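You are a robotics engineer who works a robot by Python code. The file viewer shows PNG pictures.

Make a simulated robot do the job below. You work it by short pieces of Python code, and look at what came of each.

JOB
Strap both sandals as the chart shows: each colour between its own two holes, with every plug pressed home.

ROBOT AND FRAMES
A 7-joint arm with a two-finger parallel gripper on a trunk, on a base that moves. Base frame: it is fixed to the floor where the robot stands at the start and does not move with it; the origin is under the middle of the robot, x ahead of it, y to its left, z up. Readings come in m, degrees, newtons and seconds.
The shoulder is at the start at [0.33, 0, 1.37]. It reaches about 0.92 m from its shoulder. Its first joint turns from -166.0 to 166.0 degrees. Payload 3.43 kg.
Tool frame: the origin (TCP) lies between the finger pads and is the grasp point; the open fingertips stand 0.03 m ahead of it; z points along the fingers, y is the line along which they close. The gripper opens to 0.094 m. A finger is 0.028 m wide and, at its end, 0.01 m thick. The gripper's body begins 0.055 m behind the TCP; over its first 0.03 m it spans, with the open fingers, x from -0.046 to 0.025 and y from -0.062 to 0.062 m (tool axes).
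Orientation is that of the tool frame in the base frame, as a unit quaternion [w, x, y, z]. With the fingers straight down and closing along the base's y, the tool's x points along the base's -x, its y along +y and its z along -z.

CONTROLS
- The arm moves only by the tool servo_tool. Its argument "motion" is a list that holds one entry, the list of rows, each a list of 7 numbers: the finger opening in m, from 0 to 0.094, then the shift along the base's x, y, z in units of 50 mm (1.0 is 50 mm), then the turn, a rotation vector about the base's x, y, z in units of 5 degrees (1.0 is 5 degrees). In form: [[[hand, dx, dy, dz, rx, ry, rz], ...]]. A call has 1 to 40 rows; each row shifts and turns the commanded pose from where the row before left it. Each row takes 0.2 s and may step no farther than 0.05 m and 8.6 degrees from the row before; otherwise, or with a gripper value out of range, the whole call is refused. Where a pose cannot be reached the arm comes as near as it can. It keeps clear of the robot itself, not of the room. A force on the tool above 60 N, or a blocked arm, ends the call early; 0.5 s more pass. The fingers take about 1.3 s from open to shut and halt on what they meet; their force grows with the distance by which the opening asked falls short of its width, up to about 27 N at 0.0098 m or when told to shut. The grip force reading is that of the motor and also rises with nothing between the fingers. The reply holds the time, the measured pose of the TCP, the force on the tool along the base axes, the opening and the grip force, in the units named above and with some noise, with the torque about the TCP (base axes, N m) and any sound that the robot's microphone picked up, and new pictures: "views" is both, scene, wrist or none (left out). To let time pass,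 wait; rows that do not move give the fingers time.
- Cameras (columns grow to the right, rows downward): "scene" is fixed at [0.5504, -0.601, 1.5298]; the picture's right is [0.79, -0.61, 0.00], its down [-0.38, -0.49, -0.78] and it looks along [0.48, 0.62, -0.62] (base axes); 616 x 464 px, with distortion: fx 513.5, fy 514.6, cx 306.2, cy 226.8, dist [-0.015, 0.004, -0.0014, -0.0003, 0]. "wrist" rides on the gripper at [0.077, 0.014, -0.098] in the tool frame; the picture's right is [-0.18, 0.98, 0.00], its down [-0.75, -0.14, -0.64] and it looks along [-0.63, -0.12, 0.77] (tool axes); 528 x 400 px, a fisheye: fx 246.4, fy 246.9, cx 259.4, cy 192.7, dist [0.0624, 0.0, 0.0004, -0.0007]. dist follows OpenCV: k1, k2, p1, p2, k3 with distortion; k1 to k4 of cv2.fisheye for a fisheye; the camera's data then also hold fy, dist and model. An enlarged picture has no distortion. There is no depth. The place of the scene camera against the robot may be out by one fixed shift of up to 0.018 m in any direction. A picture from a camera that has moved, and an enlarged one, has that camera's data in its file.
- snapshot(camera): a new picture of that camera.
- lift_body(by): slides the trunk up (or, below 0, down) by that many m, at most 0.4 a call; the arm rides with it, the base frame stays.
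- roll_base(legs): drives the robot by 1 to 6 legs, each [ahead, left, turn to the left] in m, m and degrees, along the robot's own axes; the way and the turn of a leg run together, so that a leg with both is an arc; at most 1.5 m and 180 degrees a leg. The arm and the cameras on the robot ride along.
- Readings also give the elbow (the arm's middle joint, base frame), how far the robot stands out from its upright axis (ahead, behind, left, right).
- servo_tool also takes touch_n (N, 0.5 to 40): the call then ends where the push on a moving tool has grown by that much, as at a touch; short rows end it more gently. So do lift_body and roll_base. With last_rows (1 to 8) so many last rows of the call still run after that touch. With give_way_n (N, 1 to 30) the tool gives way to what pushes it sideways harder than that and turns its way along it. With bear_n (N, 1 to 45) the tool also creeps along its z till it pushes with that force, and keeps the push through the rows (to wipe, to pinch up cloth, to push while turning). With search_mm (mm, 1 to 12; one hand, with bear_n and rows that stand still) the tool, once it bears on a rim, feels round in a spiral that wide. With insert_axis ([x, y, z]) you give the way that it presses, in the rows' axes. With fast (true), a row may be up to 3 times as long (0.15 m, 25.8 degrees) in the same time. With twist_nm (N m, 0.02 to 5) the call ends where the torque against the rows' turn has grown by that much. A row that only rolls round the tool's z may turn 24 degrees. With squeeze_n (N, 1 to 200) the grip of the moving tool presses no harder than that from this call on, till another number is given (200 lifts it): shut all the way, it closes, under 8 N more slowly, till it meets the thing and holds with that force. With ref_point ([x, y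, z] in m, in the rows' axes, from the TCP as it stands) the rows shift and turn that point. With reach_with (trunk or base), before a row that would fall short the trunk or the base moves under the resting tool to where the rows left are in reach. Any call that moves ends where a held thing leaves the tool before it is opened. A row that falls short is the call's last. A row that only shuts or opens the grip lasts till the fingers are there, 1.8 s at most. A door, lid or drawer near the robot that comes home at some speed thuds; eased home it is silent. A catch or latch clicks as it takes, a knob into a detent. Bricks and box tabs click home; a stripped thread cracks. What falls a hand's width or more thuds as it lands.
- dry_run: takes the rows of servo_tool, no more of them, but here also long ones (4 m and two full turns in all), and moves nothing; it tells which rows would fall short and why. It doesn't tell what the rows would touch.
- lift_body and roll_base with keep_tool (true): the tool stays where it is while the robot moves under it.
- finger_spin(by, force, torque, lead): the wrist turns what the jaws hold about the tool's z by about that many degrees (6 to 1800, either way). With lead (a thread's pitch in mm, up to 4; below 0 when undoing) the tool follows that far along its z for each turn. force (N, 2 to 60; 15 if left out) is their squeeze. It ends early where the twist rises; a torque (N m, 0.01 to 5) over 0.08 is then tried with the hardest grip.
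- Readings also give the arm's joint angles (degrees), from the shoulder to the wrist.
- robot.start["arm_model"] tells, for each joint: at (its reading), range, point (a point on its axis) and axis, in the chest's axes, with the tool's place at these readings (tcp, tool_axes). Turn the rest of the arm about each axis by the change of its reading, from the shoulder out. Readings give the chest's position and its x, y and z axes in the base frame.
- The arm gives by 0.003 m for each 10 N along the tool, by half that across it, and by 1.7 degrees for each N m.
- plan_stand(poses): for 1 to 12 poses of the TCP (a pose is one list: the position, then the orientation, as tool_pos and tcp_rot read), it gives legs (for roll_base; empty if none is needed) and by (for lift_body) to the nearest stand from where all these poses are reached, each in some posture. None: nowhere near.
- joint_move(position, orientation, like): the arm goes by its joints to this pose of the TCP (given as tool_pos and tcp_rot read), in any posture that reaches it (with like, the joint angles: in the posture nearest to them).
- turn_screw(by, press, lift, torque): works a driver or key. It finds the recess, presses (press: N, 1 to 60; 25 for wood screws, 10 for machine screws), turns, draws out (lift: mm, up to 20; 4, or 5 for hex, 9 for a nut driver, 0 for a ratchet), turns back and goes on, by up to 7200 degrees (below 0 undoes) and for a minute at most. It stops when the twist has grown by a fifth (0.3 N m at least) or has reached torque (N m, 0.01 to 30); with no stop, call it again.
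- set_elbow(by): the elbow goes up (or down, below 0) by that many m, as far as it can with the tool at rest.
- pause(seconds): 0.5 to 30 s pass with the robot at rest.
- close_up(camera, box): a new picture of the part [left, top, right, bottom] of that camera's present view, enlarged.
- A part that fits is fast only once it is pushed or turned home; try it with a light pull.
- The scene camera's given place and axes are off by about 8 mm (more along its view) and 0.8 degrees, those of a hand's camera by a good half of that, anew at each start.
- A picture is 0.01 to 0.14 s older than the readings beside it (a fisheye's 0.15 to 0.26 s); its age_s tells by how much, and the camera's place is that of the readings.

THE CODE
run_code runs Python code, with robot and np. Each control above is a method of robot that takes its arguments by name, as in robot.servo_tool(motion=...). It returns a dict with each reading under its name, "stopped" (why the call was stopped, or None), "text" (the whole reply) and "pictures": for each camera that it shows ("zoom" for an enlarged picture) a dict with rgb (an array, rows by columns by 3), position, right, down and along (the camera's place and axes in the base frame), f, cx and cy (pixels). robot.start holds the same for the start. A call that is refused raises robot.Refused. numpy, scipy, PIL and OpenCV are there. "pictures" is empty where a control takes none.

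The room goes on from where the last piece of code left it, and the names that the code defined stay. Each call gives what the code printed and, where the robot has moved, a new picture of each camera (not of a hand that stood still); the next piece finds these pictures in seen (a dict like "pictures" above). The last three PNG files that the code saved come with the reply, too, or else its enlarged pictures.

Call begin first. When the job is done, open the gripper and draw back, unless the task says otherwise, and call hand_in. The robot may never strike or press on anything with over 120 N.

Request:
begin()

```text
The code runs in /workdir/runs/start0.
time_s: 0.0
tool_pos: [0.6351, 0.2748, 1.1453]
tcp_rot: [0.0, -0.001, 1.0, 0.0]
wrist_force: [0.3, -0.4, 0.0]
wrist_torque: [0.0, 0.0, -0.02]
gripper_width: 0.0942
grip_force: 0.0
joint angles: [-97.4, 81.8, 86.3, 110.1, -83.5, -96.2, -12.1]
elbow: [0.3212, 0.3701, 1.3157]
trunk travel left (down, up): [-0.565, 0.045]
robot x, y, heading: [0.0006, -0.001, 0.2]
stands out: [0.687, 0.45, 0.436, 0.29]
chest position: [0.33, 0.0009, 1.3696]
chest axes: [[1.0, 0.0, -0.0001], [0.0, 1.0, -0.0001], [0.0001, 0.0001, 1.0]]
at 0 s; pictures: scene, wrist
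```

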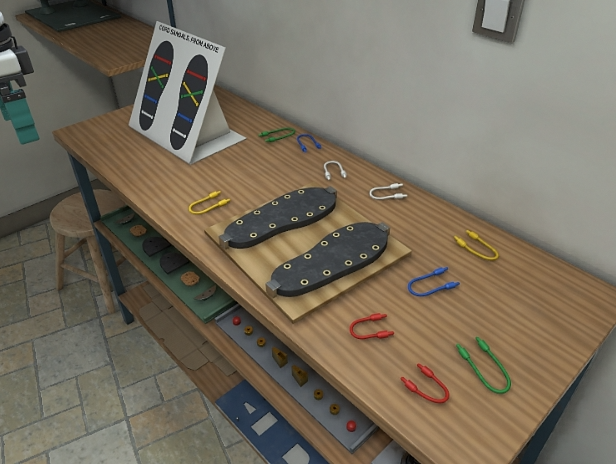

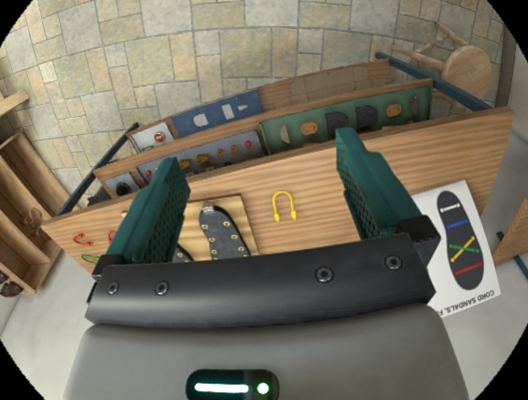

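```python
import json
print(robot.start.keys())
for k,v in robot.start.items():
    if k not in('pictures',): print(k,v)
for c,p in robot.start['pictures'].items():
    print(c,{k:v for k,v in p.items() if k!='rgb'})
a=robot.close_up(camera='scene',box=[115,15,255,165])
b=robot.close_up(camera='scene',box=[200,165,420,325])
c=robot.close_up(camera='scene',box=[330,300,530,420])
```

```text
dict_keys(['stopped', 'text', 'time_s', 'tool_pos', 'tcp_rot', 'wrist_force', 'wrist_torque', 'gripper_width', 'grip_force', 'joint angles', 'elbow', 'trunk travel left (down, up)', 'robot x, y, heading', 'stands out', 'chest position', 'chest axes', 'pictures', 'arm_model'])
stopped None
text time_s: 0.0
tool_pos: [0.6351, 0.2748, 1.1453]
tcp_rot: [0.0, -0.001, 1.0, 0.0]
wrist_force: [0.3, -0.4, 0.0]
wrist_torque: [0.0, 0.0, -0.02]
gripper_width: 0.0942
grip_force: 0.0
joint angles: [-97.4, 81.8, 86.3, 110.1, -83.5, -96.2, -12.1]
elbow: [0.3212, 0.3701, 1.3157]
trunk travel left (down, up): [-0.565, 0.045]
robot x, y, heading: [0.0006, -0.001, 0.2]
stands out: [0.687, 0.45, 0.436, 0.29]
chest position: [0.33, 0.0009, 1.3696]
chest axes: [[1.0, 0.0, -0.0001], [0.0, 1.0, -0.0001], [0.0001, 0.0001, 1.0]]
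time_s 0.0
tool_pos [0.6351, 0.2748, 1.1453]
tcp_rot [0.0, -0.001, 1.0, 0.0]
wrist_force [0.3, -0.4, 0.0]
wrist_torque [0.0, 0.0, -0.02]
gripper_width 0.0942
grip_force 0.0
joint angles [-97.4, 81.8, 86.3, 110.1, -83.5, -96.2, -12.1]
elbow [0.3212, 0.3701, 1.3157]
trunk travel left (down, up) [-0.565, 0.045]
robot x, y, heading [0.0006, -0.001, 0.2]
stands out [0.687, 0.45, 0.436, 0.29]
chest position [0.33, 0.0009, 1.3696]
chest axes [[1.0, 0.0, -0.0001], [0.0, 1.0, -0.0001], [0.0001, 0.0001, 1.0]]
arm_model {'at': [-97.42, 81.79, 86.34, 110.1, -83.52, -96.22, -12.09], 'range': [[-164.0, 164.0], [-66.0, 124.0], [-147.0, 147.0], [2.0, 147.0], [-164.0, 164.0], [-115.0, 115.0], [-172.0, 172.0]], 'point': [[-0.0002, -0.0002, 0.1003], [-0.0002, -0.0002, 0.0003], [-0.0144, 0.109, -0.0156], [-0.0105, 0.3691, -0.0503], [0.1001, 0.3836, -0.0431], [0.3041, 0.2739, -0.0188], [0.3041, 0.2739, -0.0888]], 'axis': [[0.0001, 0.0001, -1.0], [0.9916, 0.1291, 0.0002], [-0.1278, 0.9815, -0.1426], [0.0818, -0.1329, -0.9878], [0.9721, -0.2078, 0.1084], [-0.209, -0.9779, -0.0001], [0.0, 0.0001, -1.0]], 'slides': [False, False, False, False, False, False, False], 'tcp': [0.3041, 0.2739, -0.2238], 'tool_axes': [[-1.0, -0.0005, 0.0], [-0.0005, 1.0, 0.0001], [0.0, 0.0001, -1.0]]}
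scene {'position': array([ 0.5504, -0.601 ,  1.5298]), 'right': array([ 0.7893, -0.6141,  0.    ]), 'down': array([-0.3811, -0.4899, -0.784 ]), 'along': array([ 0.4815,  0.6188, -0.6207]), 'f': 513.5, 'cx': 306.2, 'cy': 226.8, 'fy': 514.6, 'dist': array([-0.015 ,  0.004 , -0.0014, -0.0003,  0.    ]), 'model': 'radial', 'age_s': 0.06}
wrist {'position': array([0.5582, 0.2879, 1.2426]), 'right': array([1.849e-01, 9.828e-01, 1.000e-04]), 'down': array([ 0.7539, -0.1419,  0.6415]), 'along': array([ 0.6304, -0.1185, -0.7671]), 'f': 246.4, 'cx': 259.4, 'cy': 192.7, 'fy': 246.9, 'dist': array([ 0.0624,  0.    ,  0.0004, -0.0007]), 'model': 'fisheye', 'age_s': 0.243}
at 0 s; pictures: 002_zoom.png, 003_zoom.png, 004_zoom.png
```

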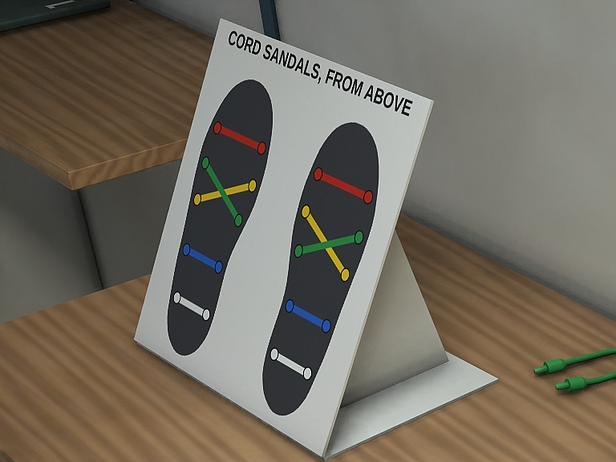

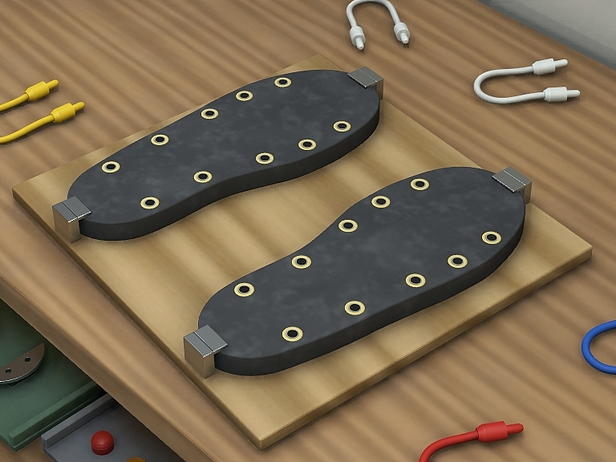

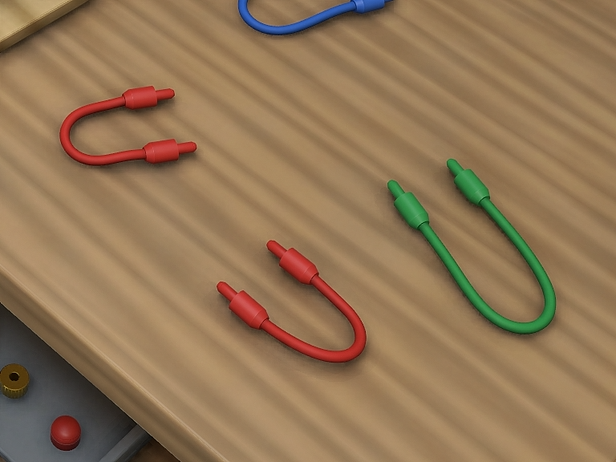

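```python
a=robot.close_up(camera='scene',box=[130,35,220,155])
b=robot.close_up(camera='scene',box=[240,110,420,210])
c=robot.close_up(camera='scene',box=[390,215,520,310])
print(a['pictures']['zoom'].keys())
print({k:v for k,v in a['pictures']['zoom'].items() if k!='rgb'})
```

```text
dict_keys(['position', 'right', 'down', 'along', 'f', 'cx', 'cy', 'age_s', 'rgb'])
{'position': array([ 0.5504, -0.601 ,  1.5298]), 'right': array([ 0.7893, -0.6141,  0.    ]), 'down': array([-0.3811, -0.4899, -0.784 ]), 'along': array([ 0.4815,  0.6188, -0.6207]), 'f': 1976.5, 'cx': 813.5, 'cy': 737.7, 'age_s': 0.06}
at 0 s; pictures: 005_zoom.png, 006_zoom.png, 007_zoom.png
```

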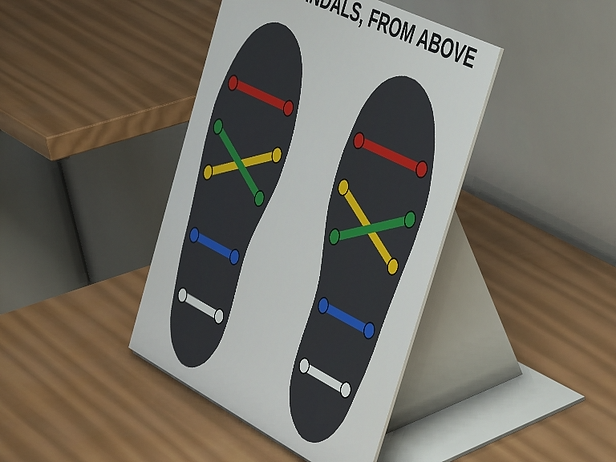

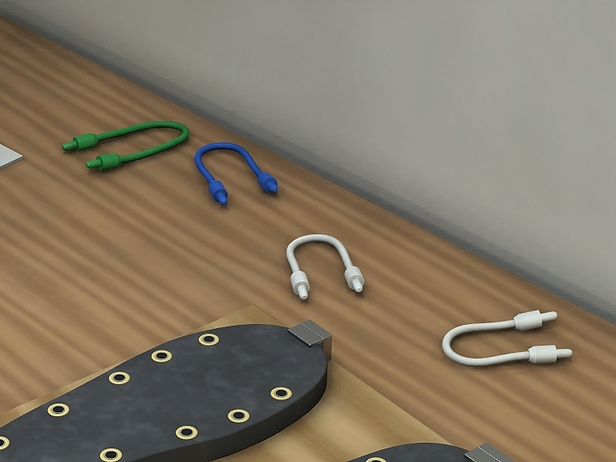

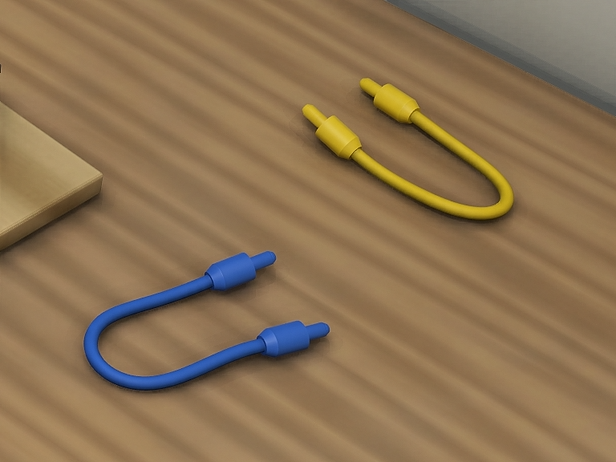

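```python
import cv2, time
from scipy.spatial.transform import Rotation as Rot
from scipy.optimize import least_squares
from PIL import Image
np.set_printoptions(precision=4,suppress=True,linewidth=150)
def camR(p): return np.array([p['right'],p['down'],p['along']]).T
def ray_c(p,uv):
    uv=np.array(uv,float).reshape(-1,1,2)
    K=np.array([[p['f'],0,p['cx']],[0,p.get('fy',p['f']),p['cy']],[0,0,1]])
    m=p.get('model')
    if m=='fisheye': n=cv2.fisheye.undistortPoints(uv,K,np.array(p['dist'],float))
    elif m=='radial': n=cv2.undistortPoints(uv,K,np.array(p['dist'],float))
    else: n=cv2.undistortPoints(uv,K,np.zeros(5))
    n=n.reshape(-1,2); d=np.c_[n,np.ones(len(n))]
    return d/np.linalg.norm(d,axis=1)[:,None]
def ray(p,uv):
    return np.array(p['position']), (camR(p)@ray_c(p,uv).T).T
def onz(p,uv,z):
    o,d=ray(p,uv); t=(z-o[2])/d[:,2]; return np.squeeze(o+d*t[:,None])
def tri(obs):
    A=np.zeros((3,3));b=np.zeros(3)
    for p,uv in obs:
        o,d=ray(p,uv); d=d[0]; M=np.eye(3)-np.outer(d,d); A+=M;b+=M@o
    X=np.linalg.solve(A,b)
    res=[]
    for p,uv in obs:
        o,d=ray(p,uv); d=d[0]; res.append(np.linalg.norm(np.cross(X-o,d)))
    return X,np.array(res)
S0=robot.start['pictures']['scene'];W0=robot.start['pictures']['wrist']
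print(tri([(S0,(190,209)),(W0,(283,192))]))
print(tri([(S0,(226,236)),(W0,(209,208))]))
print(tri([(S0,(204,232)),(W0,(244,195))]))
for z in (0.85,0.9,0.95):
  print(z,onz(S0,[(54,131),(293,322),(412,251),(204,232),(430,385),(485,365),(370,326),(432,283),(476,245),(388,190),(335,170),(308,142),(277,134),(208,203)],z))
```

```text
(array([0.9016, 0.2773, 0.8492]), array([0.0101, 0.0101]))
(array([0.8995, 0.1184, 0.8735]), array([0.0127, 0.0127]))
(array([0.8919, 0.1937, 0.8465]), array([0.0063, 0.0063]))
0.85 [[ 0.7849  0.8493  0.85  ]
 [ 0.8971 -0.1183  0.85  ]
 [ 1.1978 -0.1161  0.85  ]
 [ 0.8969  0.195   0.85  ]
 [ 0.9876 -0.3496  0.85  ]
 [ 1.0851 -0.3789  0.85  ]
 [ 0.996  -0.2068  0.85  ]
 [ 1.1599 -0.2022  0.85  ]
 [ 1.3149 -0.184   0.85  ]
 [ 1.3143  0.0683  0.85  ]
 [ 1.273   0.2114  0.85  ]
 [ 1.307   0.3634  0.85  ]
 [ 1.267   0.4513  0.85  ]
 [ 0.9553  0.2817  0.85  ]]
0.9 [[ 0.7677  0.7427  0.9   ]
 [ 0.8716 -0.1538  0.9   ]
 [ 1.1502 -0.1518  0.9   ]
 [ 0.8714  0.1364  0.9   ]
 [ 0.9555 -0.3681  0.9   ]
 [ 1.0457 -0.3952  0.9   ]
 [ 0.9632 -0.2357  0.9   ]
 [ 1.1151 -0.2315  0.9   ]
 [ 1.2587 -0.2146  0.9   ]
 [ 1.2581  0.0191  0.9   ]
 [ 1.2199  0.1517  0.9   ]
 [ 1.2513  0.2925  0.9   ]
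 [ 1.2143  0.3739  0.9   ]
 [ 0.9255  0.2168  0.9   ]]
0.95 [[ 0.7504  0.636   0.95  ]
 [ 0.8461 -0.1893  0.95  ]
 [ 1.1026 -0.1875  0.95  ]
 [ 0.846   0.0779  0.95  ]
 [ 0.9233 -0.3866  0.95  ]
 [ 1.0064 -0.4116  0.95  ]
 [ 0.9305 -0.2647  0.95  ]
 [ 1.0702 -0.2609  0.95  ]
 [ 1.2025 -0.2453  0.95  ]
 [ 1.202  -0.0301  0.95  ]
 [ 1.1667  0.0919  0.95  ]
 [ 1.1957  0.2216  0.95  ]
 [ 1.1616  0.2965  0.95  ]
 [ 0.8957  0.1518  0.95  ]]
at 0 s; pictures: none, as the robot has not moved
```

```python
def q2R(q): return Rot.from_quat([q[1],q[2],q[3],q[0]]).as_matrix()
def R2q(R):
    q=Rot.from_matrix(R).as_quat(); return [float(q[3]),float(q[0]),float(q[1]),float(q[2])]
def rv(v,deg=True): return Rot.from_rotvec(np.array(v,float),degrees=deg).as_matrix()
ST={'r':robot.start,'g':0.094}
def upd(r):
    if 'tool_pos' in r: ST['r']=r
    return r
def P(): return np.array(ST['r']['tool_pos'],float)
def RR(): return q2R(ST['r']['tcp_rot'])
def brief(r=None):
    r=r or ST['r']
    print('t',r['time_s'],'pos',r['tool_pos'],'q',r['tcp_rot'],'F',r['wrist_force'],'w',r['gripper_width'],'gf',r['grip_force'],'J',r['joint angles'],'stop',r['stopped'])
def rows_between(p0,R0,p1,R1,g,step=0.04,ang=7.0,nmin=1):
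    d=np.array(p1)-np.array(p0); w=Rot.from_matrix(R1@R0.T).as_rotvec(degrees=True)
    n=int(max(nmin,np.ceil(np.linalg.norm(d)/step),np.ceil(np.linalg.norm(w)/ang)))
    return [[float(g)]+list(map(float,d/n/0.05))+list(map(float,w/n/5)) for i in range(n)]
def goto(p=None,R=None,g=None,step=0.04,ang=7.0,views='none',still=0,**kw):
    if g is not None: ST['g']=g
    p=P() if p is None else np.array(p,float); R=RR() if R is None else R
    rows=rows_between(P(),RR(),p,R,ST['g'],step,ang)+[[ST['g'],0,0,0,0,0,0]]*still
    while rows:
        r=upd(robot.servo_tool(motion=[rows[:40]],views=views if len(rows)<=40 else 'none',**kw)); rows=rows[40:]
        if r['stopped']: print('STOPPED',r['stopped']); break
    return r
def dry(p,R,p0=None,R0=None):
    rows=rows_between(P(),RR(),p,R,ST['g'],0.1,15)
    return robot.dry_run(motion=[rows])
RD=np.array([[-1,0,0],[0,1,0],[0,0,-1.]])
print(onz(S0,[(54,131),(130,207),(300,360),(425,462),(616,311),(190,80)],0.85))
r=goto([0.635,0.275,1.2],rv([0,35,0])@RD,views='both')
print(r['text'])
```

```text
[[ 0.7849  0.8493  0.85  ]
 [ 0.8093  0.3757  0.85  ]
 [ 0.8582 -0.1892  0.85  ]
 [ 0.8898 -0.4273  0.85  ]
 [ 1.3639 -0.4515  0.85  ]
 [ 1.2551  0.9362  0.85  ]]
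time_s: 1.1
tool_pos: [0.6333, 0.2744, 1.1729]
tcp_rot: [-0.153, 0.0, 0.988, -0.001]
wrist_force: [0.8, 0.2, 0.2]
wrist_torque: [-0.02, 0.01, -0.03]
gripper_width: 0.0942
grip_force: 0.1
joint angles: [-87.8, 82.8, 84.6, 100.2, -87.7, -113.7, -12.8]
elbow: [0.3822, 0.3676, 1.3314]
out of reach, approached as far as the arm can: row 4 (row 4: the arm would meet the robot's body; short by 0.008 m and 6.0 degrees)
joints allow a turn about the tool's z of: [10.0, -160.0]
trunk travel left (down, up): [-0.565, 0.045]
robot x, y, heading: [0.0006, -0.001, 0.2]
stands out: [0.756, 0.45, 0.434, 0.29]
chest position: [0.3307, -0.0005, 1.3745]
chest axes: [[1.0, 0.0001, -0.0001], [-0.0001, 1.0, -0.0002], [0.0001, 0.0002, 1.0]]
at 1 s; pictures: scene, wrist
```

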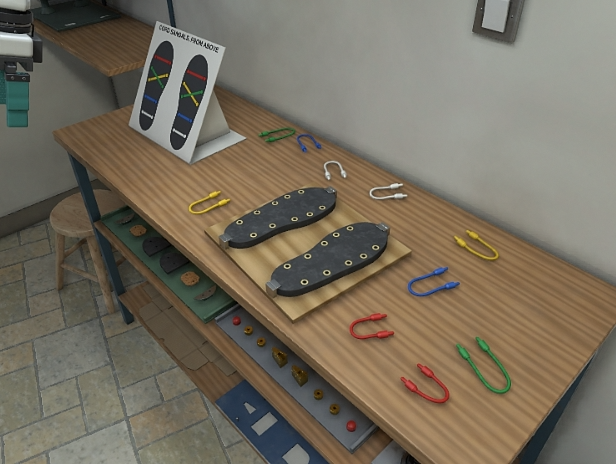

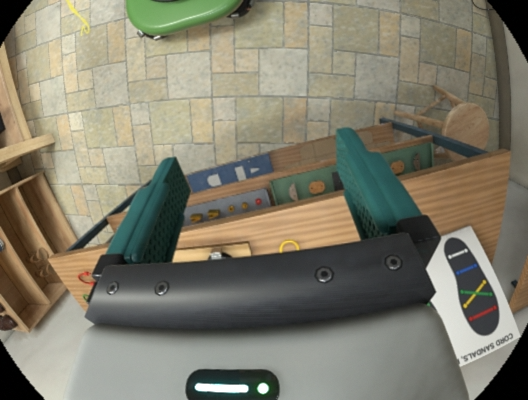

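```python
W=seen['wrist']
print(onz(W,[(160,40),(200,28),(240,15),(130,25)],0.05),onz(W,[(160,35),(200,25)],0.25))
print(onz(W,[(78,15)],0.0))
for pts in ([[1.0,0.1,0.9],[1.15,-0.05,0.9]],[[1.3,0.45,0.87]],[[1.3,-0.2,0.87],[1.0,-0.37,0.87]]):
    r=robot.plan_stand(poses=[p+[0,0,1,0] for p in pts]); print(r['text'])
```

```text
[[ 0.1922 -0.221   0.05  ]
 [ 0.193  -0.0048  0.05  ]
 [ 0.1762  0.1976  0.05  ]
 [ 0.0542 -0.3731  0.05  ]] [[ 0.2348 -0.1346  0.25  ]
 [ 0.2443  0.0446  0.25  ]]
[-0.177  -0.7422  0.    ]
legs: [[0.3, 0.0, 0.0]]
by: -0.1
legs: [[0.525, 0.15, 0.0]]
by: -0.1
legs: [[0.45, -0.075, 0.0]]
by: -0.1
at 1 s; pictures: scene, wrist
```

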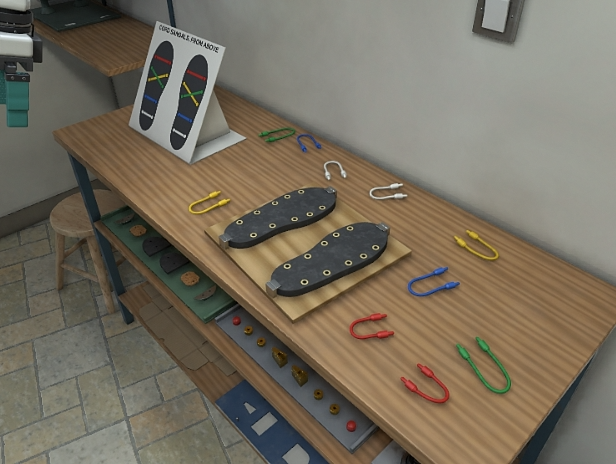

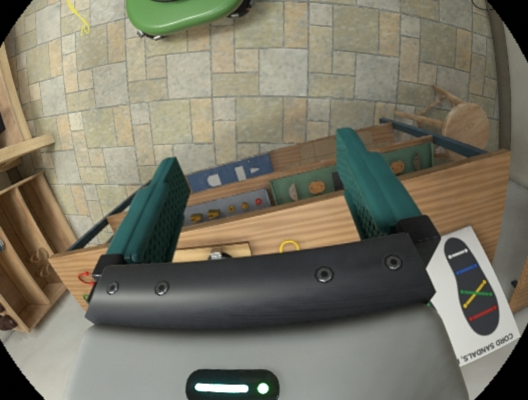

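```python
r=goto([0.68,0.15,1.17],RD)
brief()
r=upd(robot.roll_base(legs=[[0.35,0,0]])); print(r['text'])
```

```text
t 2.4 pos [0.6817, 0.1488, 1.1713] q [0.001, -0.001, 1.0, 0.002] F [-0.7, 0.0, -0.6] w 0.0942 gf 0.2 J [-80.1, 81.7, 82.5, 115.9, -85.5, -100.5, -35.0] stop None
time_s: 5.8
tool_pos: [1.0339, 0.149, 1.171]
tcp_rot: [0.0, -0.001, 1.0, 0.001]
wrist_force: [0.1, 0.2, 1.3]
wrist_torque: [-0.01, -0.01, -0.01]
gripper_width: 0.0942
grip_force: 0.1
joint angles: [-80.1, 81.6, 82.6, 115.8, -85.5, -100.4, -34.8]
elbow: [0.7819, 0.3572, 1.3181]
trunk travel left (down, up): [-0.564, 0.046]
robot x, y, heading: [0.3537, 0.0022, -0.2]
stands out: [0.767, 0.45, 0.432, 0.29]
chest position: [0.683, 0.0003, 1.368]
chest axes: [[1.0, 0.0008, 0.0], [-0.0008, 1.0, -0.0001], [0.0, 0.0001, 1.0]]
at 6 s; pictures: scene, wrist
```

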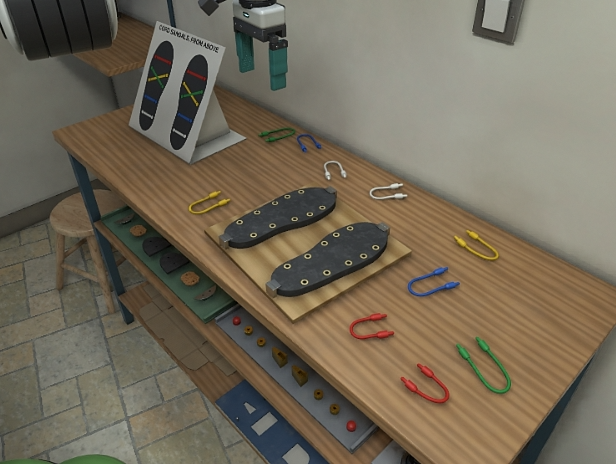

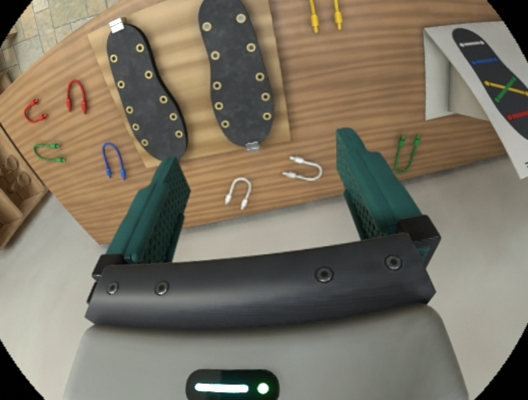

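```python
r=goto([0.98,0.04,1.06],RD,still=2)
for i in range(5):
    r=upd(robot.pause(seconds=0.5)); print(r['tool_pos'],r['tcp_rot'],r['wrist_force'])
for i in range(3):
    s=robot.snapshot(camera='wrist'); p=s['pictures']['wrist']; print(s.keys(), p['position'],p['along'],p['right'])
z=robot.close_up(camera='wrist',box=[130,0,390,200])['pictures']['zoom']
print({k:v for k,v in z.items() if k!='rgb'}, z['rgb'].shape)
```

```text
[0.9802, 0.0403, 1.0579] [0.001, -0.001, 1.0, 0.001] [0.6, -0.3, 0.3]
[0.9802, 0.0404, 1.0579] [0.001, -0.001, 1.0, 0.001] [-0.6, -0.9, 0.2]
[0.9802, 0.0404, 1.0579] [0.001, -0.001, 1.0, 0.001] [0.0, 0.7, -0.1]
[0.9802, 0.0404, 1.0579] [0.001, -0.001, 1.0, 0.001] [-0.3, 0.2, 0.7]
[0.9802, 0.0404, 1.0579] [0.001, -0.001, 1.0, 0.001] [-0.3, -1.2, -0.2]
dict_keys(['stopped', 'text', 'taken', 'pictures']) [0.9011 0.0541 1.1557] [ 0.6305 -0.1162 -0.7675] [0.1833 0.983  0.0018]
dict_keys(['stopped', 'text', 'taken', 'pictures']) [0.9011 0.0541 1.1557] [ 0.6305 -0.1162 -0.7675] [0.1833 0.983  0.0018]
dict_keys(['stopped', 'text', 'taken', 'pictures']) [0.9011 0.0541 1.1557] [ 0.6305 -0.1162 -0.7675] [0.1833 0.983  0.0018]
{'position': array([0.9011, 0.0541, 1.1557]), 'right': array([0.1833, 0.983 , 0.0018]), 'down': array([ 0.7543, -0.1418,  0.6411]), 'along': array([ 0.6305, -0.1162, -0.7675]), 'f': 376.4, 'cx': 262.3, 'cy': 453.2, 'age_s': 0.222} (528, 528, 3)
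at 10 s; pictures: scene, wrist, 026_zoom.png
```

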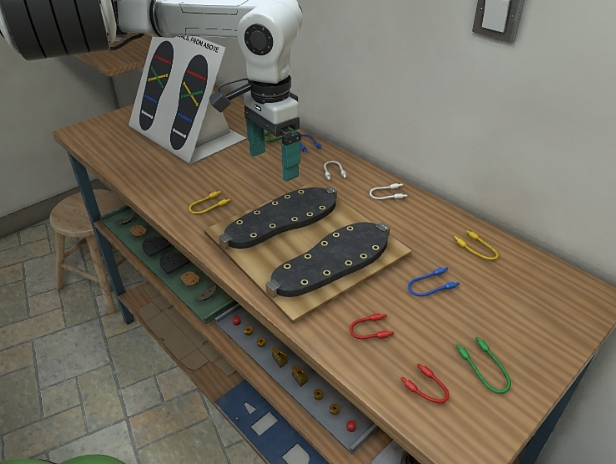

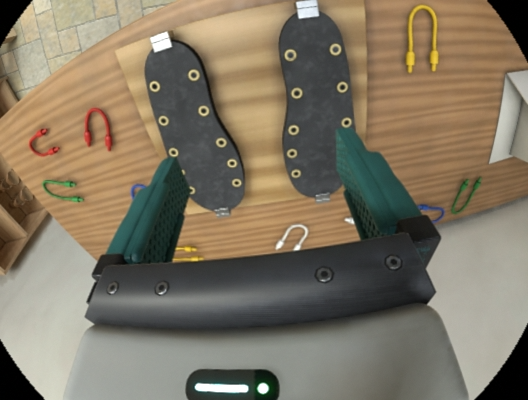

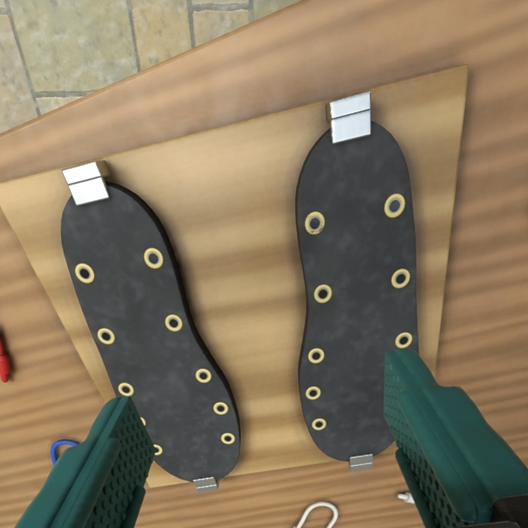

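```python
def rings(p,show=False):
    im=p['rgb'].astype(np.float32)
    y=cv2.GaussianBlur((im[...,0]+im[...,1])/2,(0,0),0.7)
    m=(y>125).astype(np.uint8)
    cs,h=cv2.findContours(m,cv2.RETR_CCOMP,cv2.CHAIN_APPROX_NONE)
    out=[]
    if h is None: return out
    for c,hh in zip(cs,h[0]):
        if hh[3]!=-1 or hh[2]==-1 or len(c)<18: continue
        A=cv2.contourArea(c)
        (x0,y0),(a,b),an=cv2.fitEllipse(c)
        if abs(A/(np.pi*a*b/4)-1)>0.04 or min(a,b)/max(a,b)<0.4 or max(a,b)>250: continue
        mm=np.zeros(m.shape,np.uint8); cv2.drawContours(mm,[c],-1,1,-1)
        col=im[(mm>0)&(m>0)].mean(0)
        if col[0]-col[2]<25: continue
        M=cv2.moments(mm,True)
        out.append((M['m10']/M['m00'],M['m01']/M['m00'],max(a,b),min(a,b)))
    return out
def zoom(box,cam='wrist'):
    p=robot.close_up(camera=cam,box=[int(b) for b in box])['pictures']['zoom']; return p
CAL=[]
def grab():
    for box in ([110,0,260,150],[230,0,380,150],[150,110,300,260],[230,110,380,260]):
        p=zoom(box); CAL.append((p,rings(p),P(),RR()))
    print(P(),[len(c[1]) for c in CAL[-4:]])
grab()
for pos,R in [([1.04,0.04,1.04],RD),([1.06,0.12,1.0],rv([0,0,-40])@RD),([1.05,-0.04,1.0],rv([0,0,40])@RD),([1.07,0.04,1.02],rv([0,0,85])@RD),([1.07,0.04,1.02],rv([0,0,0])@RD),([1.07,0.04,1.02],rv([0,0,-80])@RD)]:
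    goto(pos,R,still=2); robot.pause(seconds=0.5); upd(robot.pause(seconds=0.5)); brief(); grab()
```

```text
[0.9802 0.0404 1.0579] [5, 7, 9, 6]
t 11.6 pos [1.0391, 0.0412, 1.0404] q [0.0, -0.001, 1.0, 0.001] F [-0.7, -0.8, 0.1] w 0.0942 gf 0.1 J [-67.6, 72.9, 98.3, 117.0, -71.0, -90.8, -50.5] stop None
[1.0391 0.0412 1.0404] [8, 9, 6, 3]
t 14.3 pos [1.0614, 0.12, 1.001] q [-0.001, 0.344, 0.939, -0.002] F [-0.4, -1.3, -0.1] w 0.0942 gf 0.0 J [-73.7, 76.7, 104.7, 107.0, -73.0, -80.2, 3.8] stop None
[1.0614 0.12   1.001 ] [6, 5, 6, 3]
t 18.3 pos [1.0506, -0.0418, 1.0005] q [-0.004, -0.34, 0.94, 0.0] F [0.3, -0.8, -0.6] w 0.0942 gf 0.0 J [-56.7, 60.1, 94.6, 112.6, -61.0, -97.3, -95.2] stop None
[ 1.0506 -0.0418  1.0005] [5, 6, 3, 4]
t 21.3 pos [1.0689, 0.0428, 1.0207] q [0.001, -0.678, 0.735, 0.001] F [0.6, -1.0, 0.0] w 0.0942 gf 0.1 J [-66.6, 60.2, 89.9, 110.6, -61.7, -100.2, -126.7] stop None
[1.0689 0.0428 1.0207] [5, 10, 6, 7]
t 25.3 pos [1.0717, 0.0396, 1.0178] q [0.002, 0.001, 1.0, 0.0] F [0.1, 0.3, 0.2] w 0.0942 gf 0.1 J [-64.2, 71.9, 98.9, 109.6, -70.0, -87.8, -47.1] stop None
[1.0717 0.0396 1.0178] [9, 6, 4, 2]
t 29.3 pos [1.0699, 0.0391, 1.0204] q [-0.001, 0.645, 0.765, -0.002] F [1.1, -0.3, 0.4] w 0.0942 gf 0.0 J [-61.6, 80.6, 105.4, 109.4, -75.9, -79.0, 29.7] stop None
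[1.0699 0.0391 1.0204] [6, 6, 7, 6]
at 29 s; pictures: scene, wrist, 071_zoom.png, 072_zoom.png, 073_zoom.png
```

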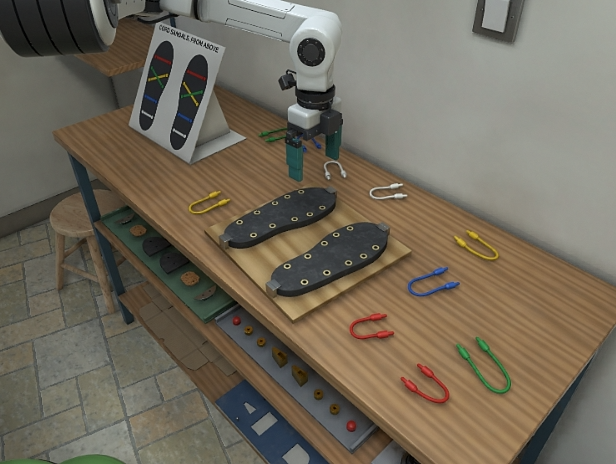

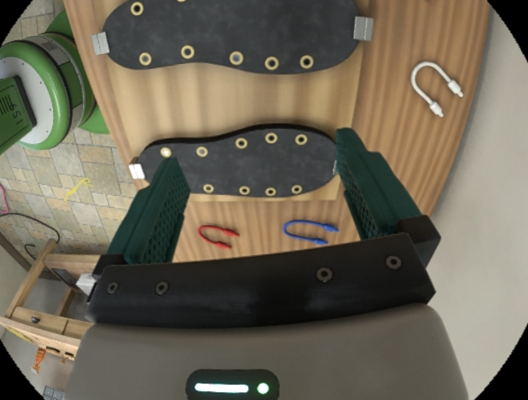

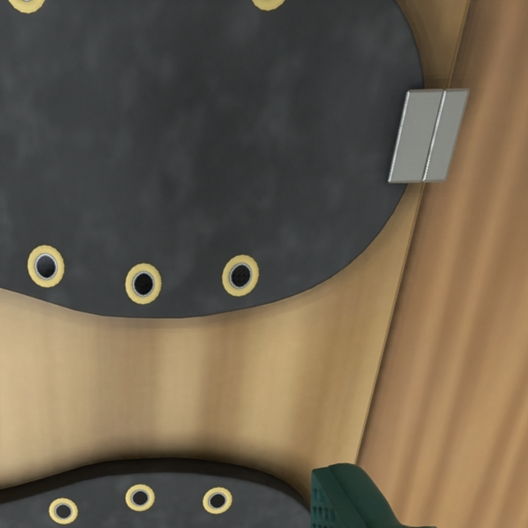

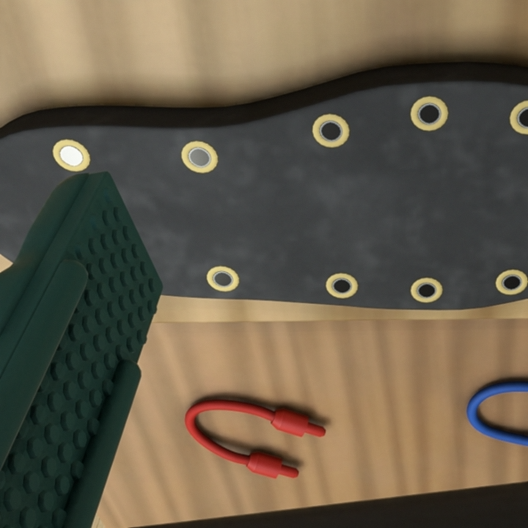

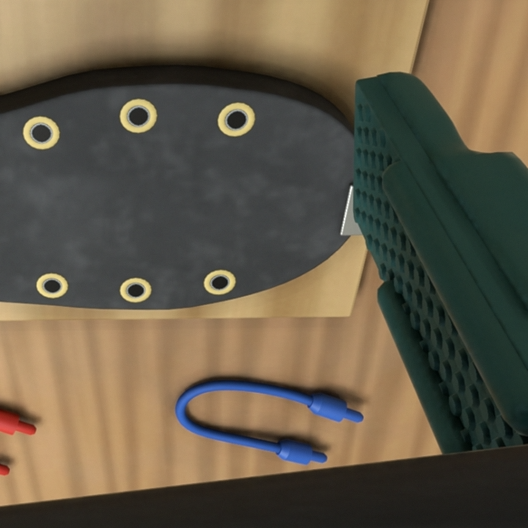

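```python
for pos,R in [([1.07,0.0,1.0],rv([-35,0,0])@rv([0,0,-80])@RD),([1.07,0.06,1.0],rv([35,0,0])@rv([0,0,-80])@RD),([1.05,0.04,1.0],rv([0,-30,0])@RD),([1.05,0.04,1.0],rv([30,0,0])@RD),([1.05,0.04,1.0],rv([-30,0,0])@RD)]:
    goto(pos,R,still=2); upd(robot.pause(seconds=0.6)); brief(); grab()
pts=[]
for ci,(p,rs,_,_) in enumerate(CAL):
    for r in rs: pts.append((ci,r[0],r[1],*onz(p,r[:2],0.878)))
pts=np.array(pts)
from scipy.cluster.hierarchy import fclusterdata
lab=fclusterdata(pts[:,3:5],0.016,criterion='distance',method='average')
for l in np.unique(lab): print(l,(lab==l).sum(),pts[lab==l,3:5].mean(0),pts[lab==l,3:5].std(0))
```

```text
t 31.4 pos [1.0701, 0.0002, 1.0002] q [0.192, 0.614, 0.731, -0.227] F [0.4, -0.9, 0.0] w 0.0942 gf 0.2 J [-75.0, 63.6, 104.2, 101.7, -92.8, -66.4, 56.9] stop None
[1.0701 0.0002 1.0002] [5, 6, 0, 0]
t 34.5 pos [1.0693, 0.0594, 1.0011] q [-0.19, 0.611, 0.733, 0.229] F [-0.5, -0.2, 0.6] w 0.0942 gf 0.1 J [-42.3, 84.9, 115.9, 105.4, -64.2, -98.9, 11.1] stop None
[1.0693 0.0594 1.0011] [2, 2, 5, 3]
t 38.5 pos [1.0505, 0.0392, 0.9983] q [0.255, 0.0, 0.967, -0.001] F [0.2, 1.0, 0.1] w 0.0942 gf 0.0 J [-82.6, 61.8, 107.0, 130.9, -35.1, -77.6, -51.7] stop None
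[1.0505 0.0392 0.9983] [7, 6, 0, 0]
t 40.9 pos [1.0489, 0.0411, 1.0011] q [0.004, 0.002, 0.966, 0.258] F [0.1, 0.2, 0.6] w 0.0942 gf 0.0 J [-49.4, 72.9, 105.4, 111.3, -55.3, -109.5, -64.0] stop None
[1.0489 0.0411 1.0011] [7, 6, 4, 2]
t 43.8 pos [1.0505, 0.0394, 0.9988] q [0.0, 0.001, 0.966, -0.259] F [-0.4, -0.5, 0.2] w 0.0942 gf 0.1 J [-81.9, 58.4, 99.3, 104.3, -84.9, -77.7, -21.8] stop None
[1.0505 0.0394 0.9988] [7, 9, 4, 4]
1 11 [ 0.9981 -0.028 ] [0.0041 0.0053]
2 9 [ 0.9569 -0.0244] [0.0044 0.0071]
3 5 [ 0.9565 -0.0722] [0.0052 0.0064]
4 8 [ 0.9985 -0.0829] [0.0035 0.0059]
5 1 [ 1.0067 -0.0672] [0. 0.]
6 17 [ 1.0452 -0.0173] [0.0049 0.0058]
7 23 [ 1.0782 -0.0125] [0.0039 0.0064]
8 15 [ 1.11   -0.0132] [0.0043 0.0064]
9 12 [ 1.0453 -0.0815] [0.0042 0.0069]
10 11 [ 1.0778 -0.0841] [0.0039 0.0064]
11 2 [ 1.1103 -0.0938] [0. 0.]
12 10 [ 1.11   -0.0772] [0.0043 0.0041]
13 5 [0.9985 0.1343] [0.0042 0.004 ]
14 10 [0.9565 0.1284] [0.0038 0.0049]
15 7 [0.956  0.0806] [0.0042 0.0049]
16 9 [1.0002 0.0804] [0.0039 0.0057]
17 16 [1.0442 0.0741] [0.0047 0.005 ]
18 18 [1.1106 0.0686] [0.0044 0.0047]
19 24 [1.0775 0.0674] [0.0042 0.0056]
20 9 [1.043  0.1382] [0.0052 0.0044]
21 11 [1.077  0.1399] [0.0046 0.0047]
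22 11 [1.1097 0.1373] [0.005  0.0056]
at 44 s; pictures: scene, wrist, 102_zoom.png, 103_zoom.png, 104_zoom.png
```

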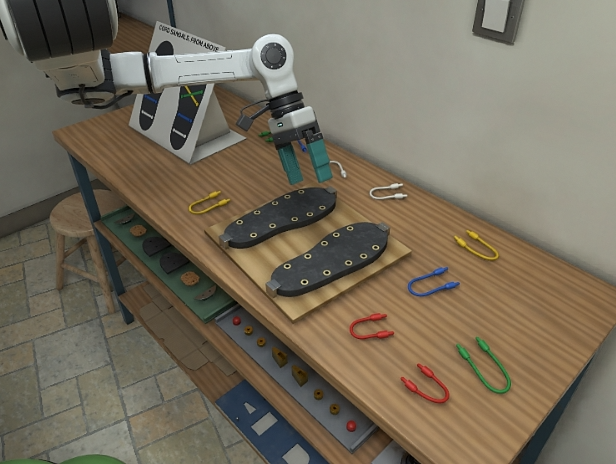

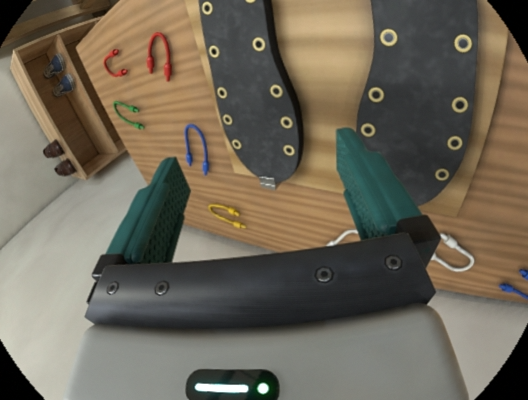

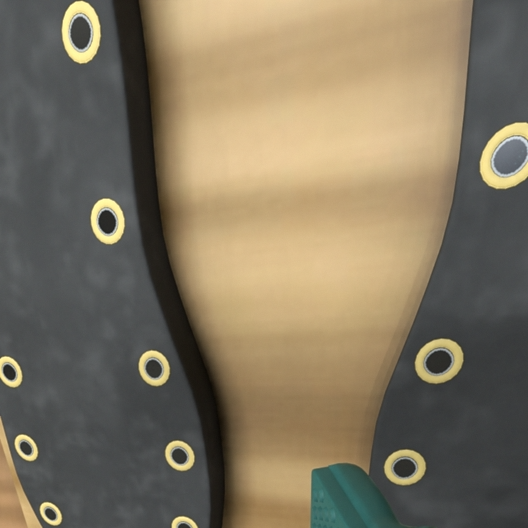

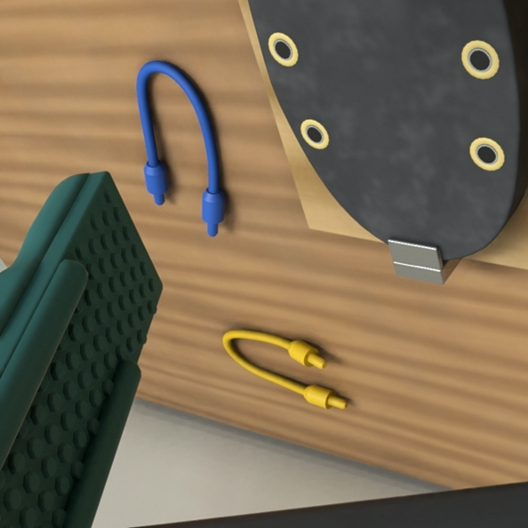

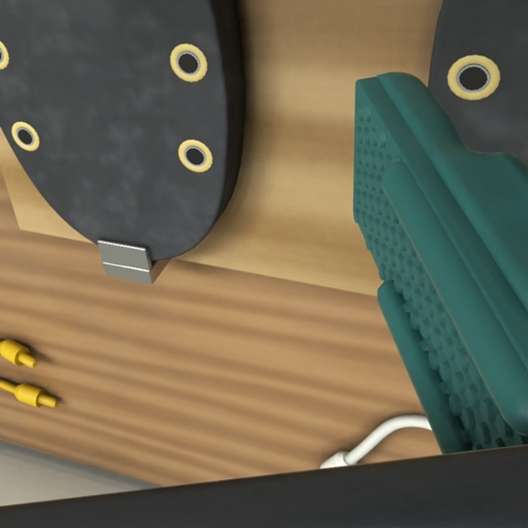

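```python
names=[];H0=[]
xs=[1.110,1.078,1.045,0.999,0.956]
ys={'Ll':[0.137,0.140,0.138,0.134,0.128],'Lr':[0.0686,0.0674,0.074,0.080,0.081],'Rl':[-0.013,-0.0125,-0.017,-0.028,-0.024],'Rr':[-0.08,-0.084,-0.0815,-0.082,-0.072]}
for k in ys:
    for i in range(5): names.append(k+str(i+1)); H0.append([xs[i],ys[k][i],0.878])
H0=np.array(H0)
idx=np.argmin(np.linalg.norm(pts[:,None,3:5]-H0[None,:,:2],axis=2),axis=1)
def resid(x,perpose=False,ret=False):
    dR=rv(x[:3],False); dt=x[3:6]; H=x[6:66].reshape(20,3)
    out=[]
    for (ci,u,v,*_),k in zip(pts,idx):
        p=CAL[int(ci)][0]; Rc=camR(p); o=p['position']+Rc@dt
        Xc=(Rc@dR).T@(H[k]-o)
        out.append([(Xc[0]/Xc[2]-(u-p['cx'])/p['f'])*Xc[2]*1000,(Xc[1]/Xc[2]-(v-p['cy'])/p['f'])*Xc[2]*1000])
    return np.array(out).ravel()
sol=least_squares(resid,np.r_[np.zeros(6),H0.ravel()],loss='soft_l1',f_scale=0.3,x_scale='jac')
x=sol.x; e=resid(x).reshape(-1,2)
print(np.degrees(x[:3]),x[3:6]*1000,'rms mm',np.sqrt((e**2).mean(0)))
for n,h in zip(names,x[6:].reshape(20,3)): print(n,h)
for g in range(len(CAL)//4):
    m=(pts[:,0]//4==g); print(g,m.sum(),e[m].mean(0),e[m].std(0))
```

```text
[0.265  0.4766 0.3934] [-1.2325 -3.3835  0.4696] rms mm [0.5374 0.722 ]
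Ll1 [1.1194 0.1486 0.8527]
Ll2 [1.0836 0.1529 0.8521]
Ll3 [1.0474 0.1496 0.8519]
Ll4 [0.9974 0.1459 0.8504]
Ll5 [0.9493 0.1393 0.8514]
Lr1 [1.1199 0.0722 0.8521]
Lr2 [1.0838 0.0703 0.8516]
Lr3 [1.0475 0.0764 0.8516]
Lr4 [0.9974 0.087  0.8511]
Lr5 [0.9494 0.0853 0.8511]
Rl1 [ 1.1204 -0.0194  0.8507]
Rl2 [ 1.0843 -0.0174  0.8507]
Rl3 [ 1.0481 -0.0239  0.8503]
Rl4 [ 0.9981 -0.0341  0.8503]
Rl5 [ 0.9501 -0.0328  0.8505]
Rr1 [ 1.1205 -0.0958  0.8509]
Rr2 [ 1.0846 -0.0996  0.8508]
Rr3 [ 1.0487 -0.0969  0.8506]
Rr4 [ 0.9984 -0.0928  0.8502]
Rr5 [ 0.9506 -0.088   0.8487]
0 27 [0.4232 0.9729] [0.267  0.2285]
1 26 [-0.8727 -1.358 ] [0.4153 0.3866]
2 20 [ 0.3534 -0.7752] [0.1902 0.3665]
3 18 [-0.2178  0.1331] [0.1187 0.1897]
4 28 [0.0463 0.0015] [0.3479 0.1595]
5 21 [ 0.3215 -0.437 ] [0.1945 0.2459]
6 25 [0.3601 0.1487] [0.2132 0.4561]
7 11 [-0.6272 -0.1374] [0.2514 0.2112]
8 12 [-0.577   0.3808] [0.2857 0.35  ]
9 13 [0.5    0.1616] [0.4115 0.7777]
10 19 [-0.1641  0.5662] [0.1744 0.3351]
11 24 [-0.5131  0.0182] [0.2448 0.1615]
at 44 s; pictures: none, as the robot has not moved
```

```python
NP=len(CAL)//4
U=np.array([[(u-CAL[int(ci)][0]['cx'])/CAL[int(ci)][0]['f'],(v-CAL[int(ci)][0]['cy'])/CAL[int(ci)][0]['f']] for ci,u,v,*_ in pts])
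G=(pts[:,0]//4).astype(int)
Rcs=[camR(CAL[4*g][0]) for g in range(NP)]; Ocs=[CAL[4*g][0]['position'] for g in range(NP)]
def resid2(x,prior=True):
    dR=rv(x[:3],False); dt=x[3:6]; H=x[6:66].reshape(20,3); E=x[66:].reshape(NP,6)
    out=np.zeros((len(U),2))
    for g in range(NP):
        m=G==g; Rc=rv(E[g,:3],False)@Rcs[g]; o=Ocs[g]+Rc@dt+E[g,3:]
        Xc=(H[idx[m]]-o)@(Rc@dR)
        out[m]=(Xc[:,:2]/Xc[:,2:]-U[m])*Xc[:,2:]*1000
    if not prior: return out
    return np.r_[out.ravel()/0.1,(E[:,:3]/np.radians(0.15)).ravel(),(E[:,3:]/0.0007).ravel(),(H[:,2]-H[:,2].mean())/0.0001]
sol2=least_squares(resid2,np.r_[x,np.zeros(6*NP)],loss='soft_l1',f_scale=2,x_scale='jac')
x2=sol2.x; e=resid2(x2,False)
print(np.degrees(x2[:3]),x2[3:6]*1000,'rms mm',np.sqrt((e**2).mean(0)),np.median(abs(e)))
HOLE={n:h for n,h in zip(names,x2[6:66].reshape(20,3))}
for n in names: print(n,HOLE[n])
E=x2[66:].reshape(NP,6); print(np.c_[np.degrees(E[:,:3]),E[:,3:]*1000])
cov=np.linalg.inv(sol2.jac.T@sol2.jac); print('sd',np.degrees(np.sqrt(np.diag(cov))[:3]),np.sqrt(np.diag(cov))[3:9]*1000)
DR=rv(x2[:3],False); DT=x2[3:6].copy()
def fix(p):
    p=dict(p); Rc=camR(p); p['position']=p['position']+Rc@DT; R=Rc@DR
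    p['right'],p['down'],p['along']=R.T; return p
def wz(box): return fix(zoom(box))
def proj(p,X):
    X=np.atleast_2d(X); Xc=(X-p['position'])@camR(p)
    if p.get('model')=='fisheye':
        K=np.array([[p['f'],0,p['cx']],[0,p['fy'],p['cy']],[0,0,1]])
        return np.squeeze(cv2.fisheye.projectPoints(Xc.reshape(-1,1,3),np.zeros(3),np.zeros(3),K,np.array(p['dist'],float))[0])
    return np.squeeze(np.c_[Xc[:,0]/Xc[:,2]*p['f']+p['cx'],Xc[:,1]/Xc[:,2]*p.get('fy',p['f'])+p['cy']])
goto([1.05,-0.1,1.0],RD,still=2)
```

```text
[0.4311 0.03   0.1824] [ 1.1981 -1.7482  1.923 ] rms mm [0.0822 0.1132] 0.018817816338256833
Ll1 [1.1199 0.1481 0.8533]
Ll2 [1.0842 0.1517 0.8533]
Ll3 [1.0484 0.1486 0.8533]
Ll4 [0.9988 0.144  0.8533]
Ll5 [0.9511 0.1379 0.8533]
Lr1 [1.12   0.072  0.8533]
Lr2 [1.0843 0.0699 0.8534]
Lr3 [1.0485 0.0761 0.8533]
Lr4 [0.9989 0.086  0.8533]
Lr5 [0.9513 0.0844 0.8533]
Rl1 [ 1.1202 -0.0189  0.8533]
Rl2 [ 1.0845 -0.017   0.8533]
Rl3 [ 1.0488 -0.0233  0.8533]
Rl4 [ 0.9992 -0.0334  0.8534]
Rl5 [ 0.9516 -0.0321  0.8533]
Rr1 [ 1.1203 -0.0949  0.8533]
Rr2 [ 1.0846 -0.0987  0.8533]
Rr3 [ 1.0489 -0.0958  0.8533]
Rr4 [ 0.9993 -0.0914  0.8533]
Rr5 [ 0.9517 -0.0856  0.8533]
[[ 0.0417 -0.0522  0.0479  1.8172  0.2562 -0.3825]
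 [ 0.0408  0.0641 -0.034  -0.8116 -0.6132 -0.1894]
 [-0.0025  0.0271  0.0133  0.1746  0.5118 -0.2247]
 [ 0.047  -0.0175 -0.0281  0.1454 -0.118   0.372 ]
 [-0.1122 -0.0656 -0.0493 -0.1094 -0.1238 -0.1974]
 [-0.0074 -0.0113 -0.0368 -0.6525  0.6488  0.1646]
 [-0.0262 -0.0774  0.0319  0.4379 -0.07   -0.554 ]
 [ 0.0244  0.0703  0.0358 -0.4848  0.2279  0.1371]
 [ 0.0033  0.0206  0.0035  0.0048  0.0687 -0.491 ]
 [ 0.0769 -0.0646 -0.0205 -0.2054  0.1959  0.564 ]
 [-0.0118 -0.0718  0.0582  0.2176 -0.4044  0.4125]
 [-0.0727  0.0013 -0.0413 -0.0008 -0.5955  0.3885]]
sd [0.052  0.0948 0.1021] [0.3766 0.5412 0.8831 0.5278 0.7648 1.2329]
at 45 s; pictures: scene, wrist
```

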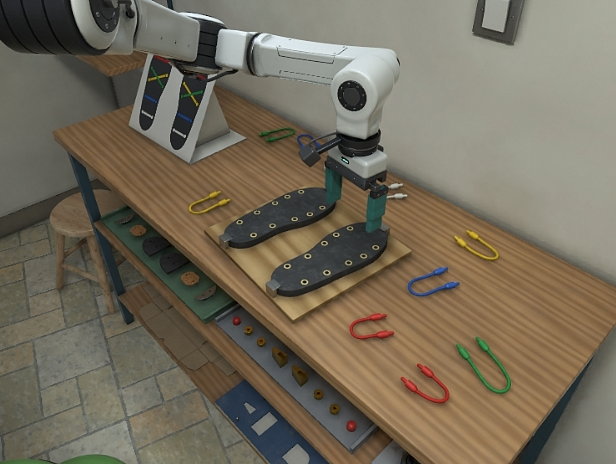

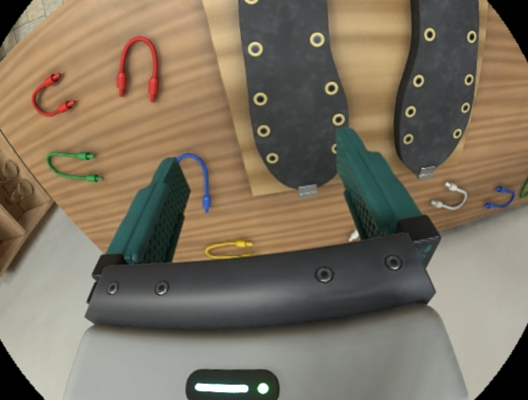

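```python
goto([0.97,-0.15,1.0],rv([0,0,-43])@RD,g=0.02,still=5)
brief()
s=robot.snapshot(camera='scene')['pictures']['scene']
uv=proj(s,P()); print(uv)
a=zoom([uv[0]-90,uv[1]-130,uv[0]+70,uv[1]+40],'scene')
b=zoom([uv[0]-35,uv[1]-45,uv[0]+35,uv[1]+25],'scene')
c=zoom([180,90,340,280])
```

```text
t 47.9 pos [0.9704, -0.1493, 1.0014] q [-0.001, 0.368, 0.93, -0.001] F [-0.9, -0.2, 0.3] w 0.02 gf 0.0 J [-37.9, 68.2, 103.8, 120.4, -64.6, -89.7, -42.0] stop None
[340.5194 247.7189]
at 48 s; pictures: scene, wrist, 110_zoom.png, 111_zoom.png, 112_zoom.png
```

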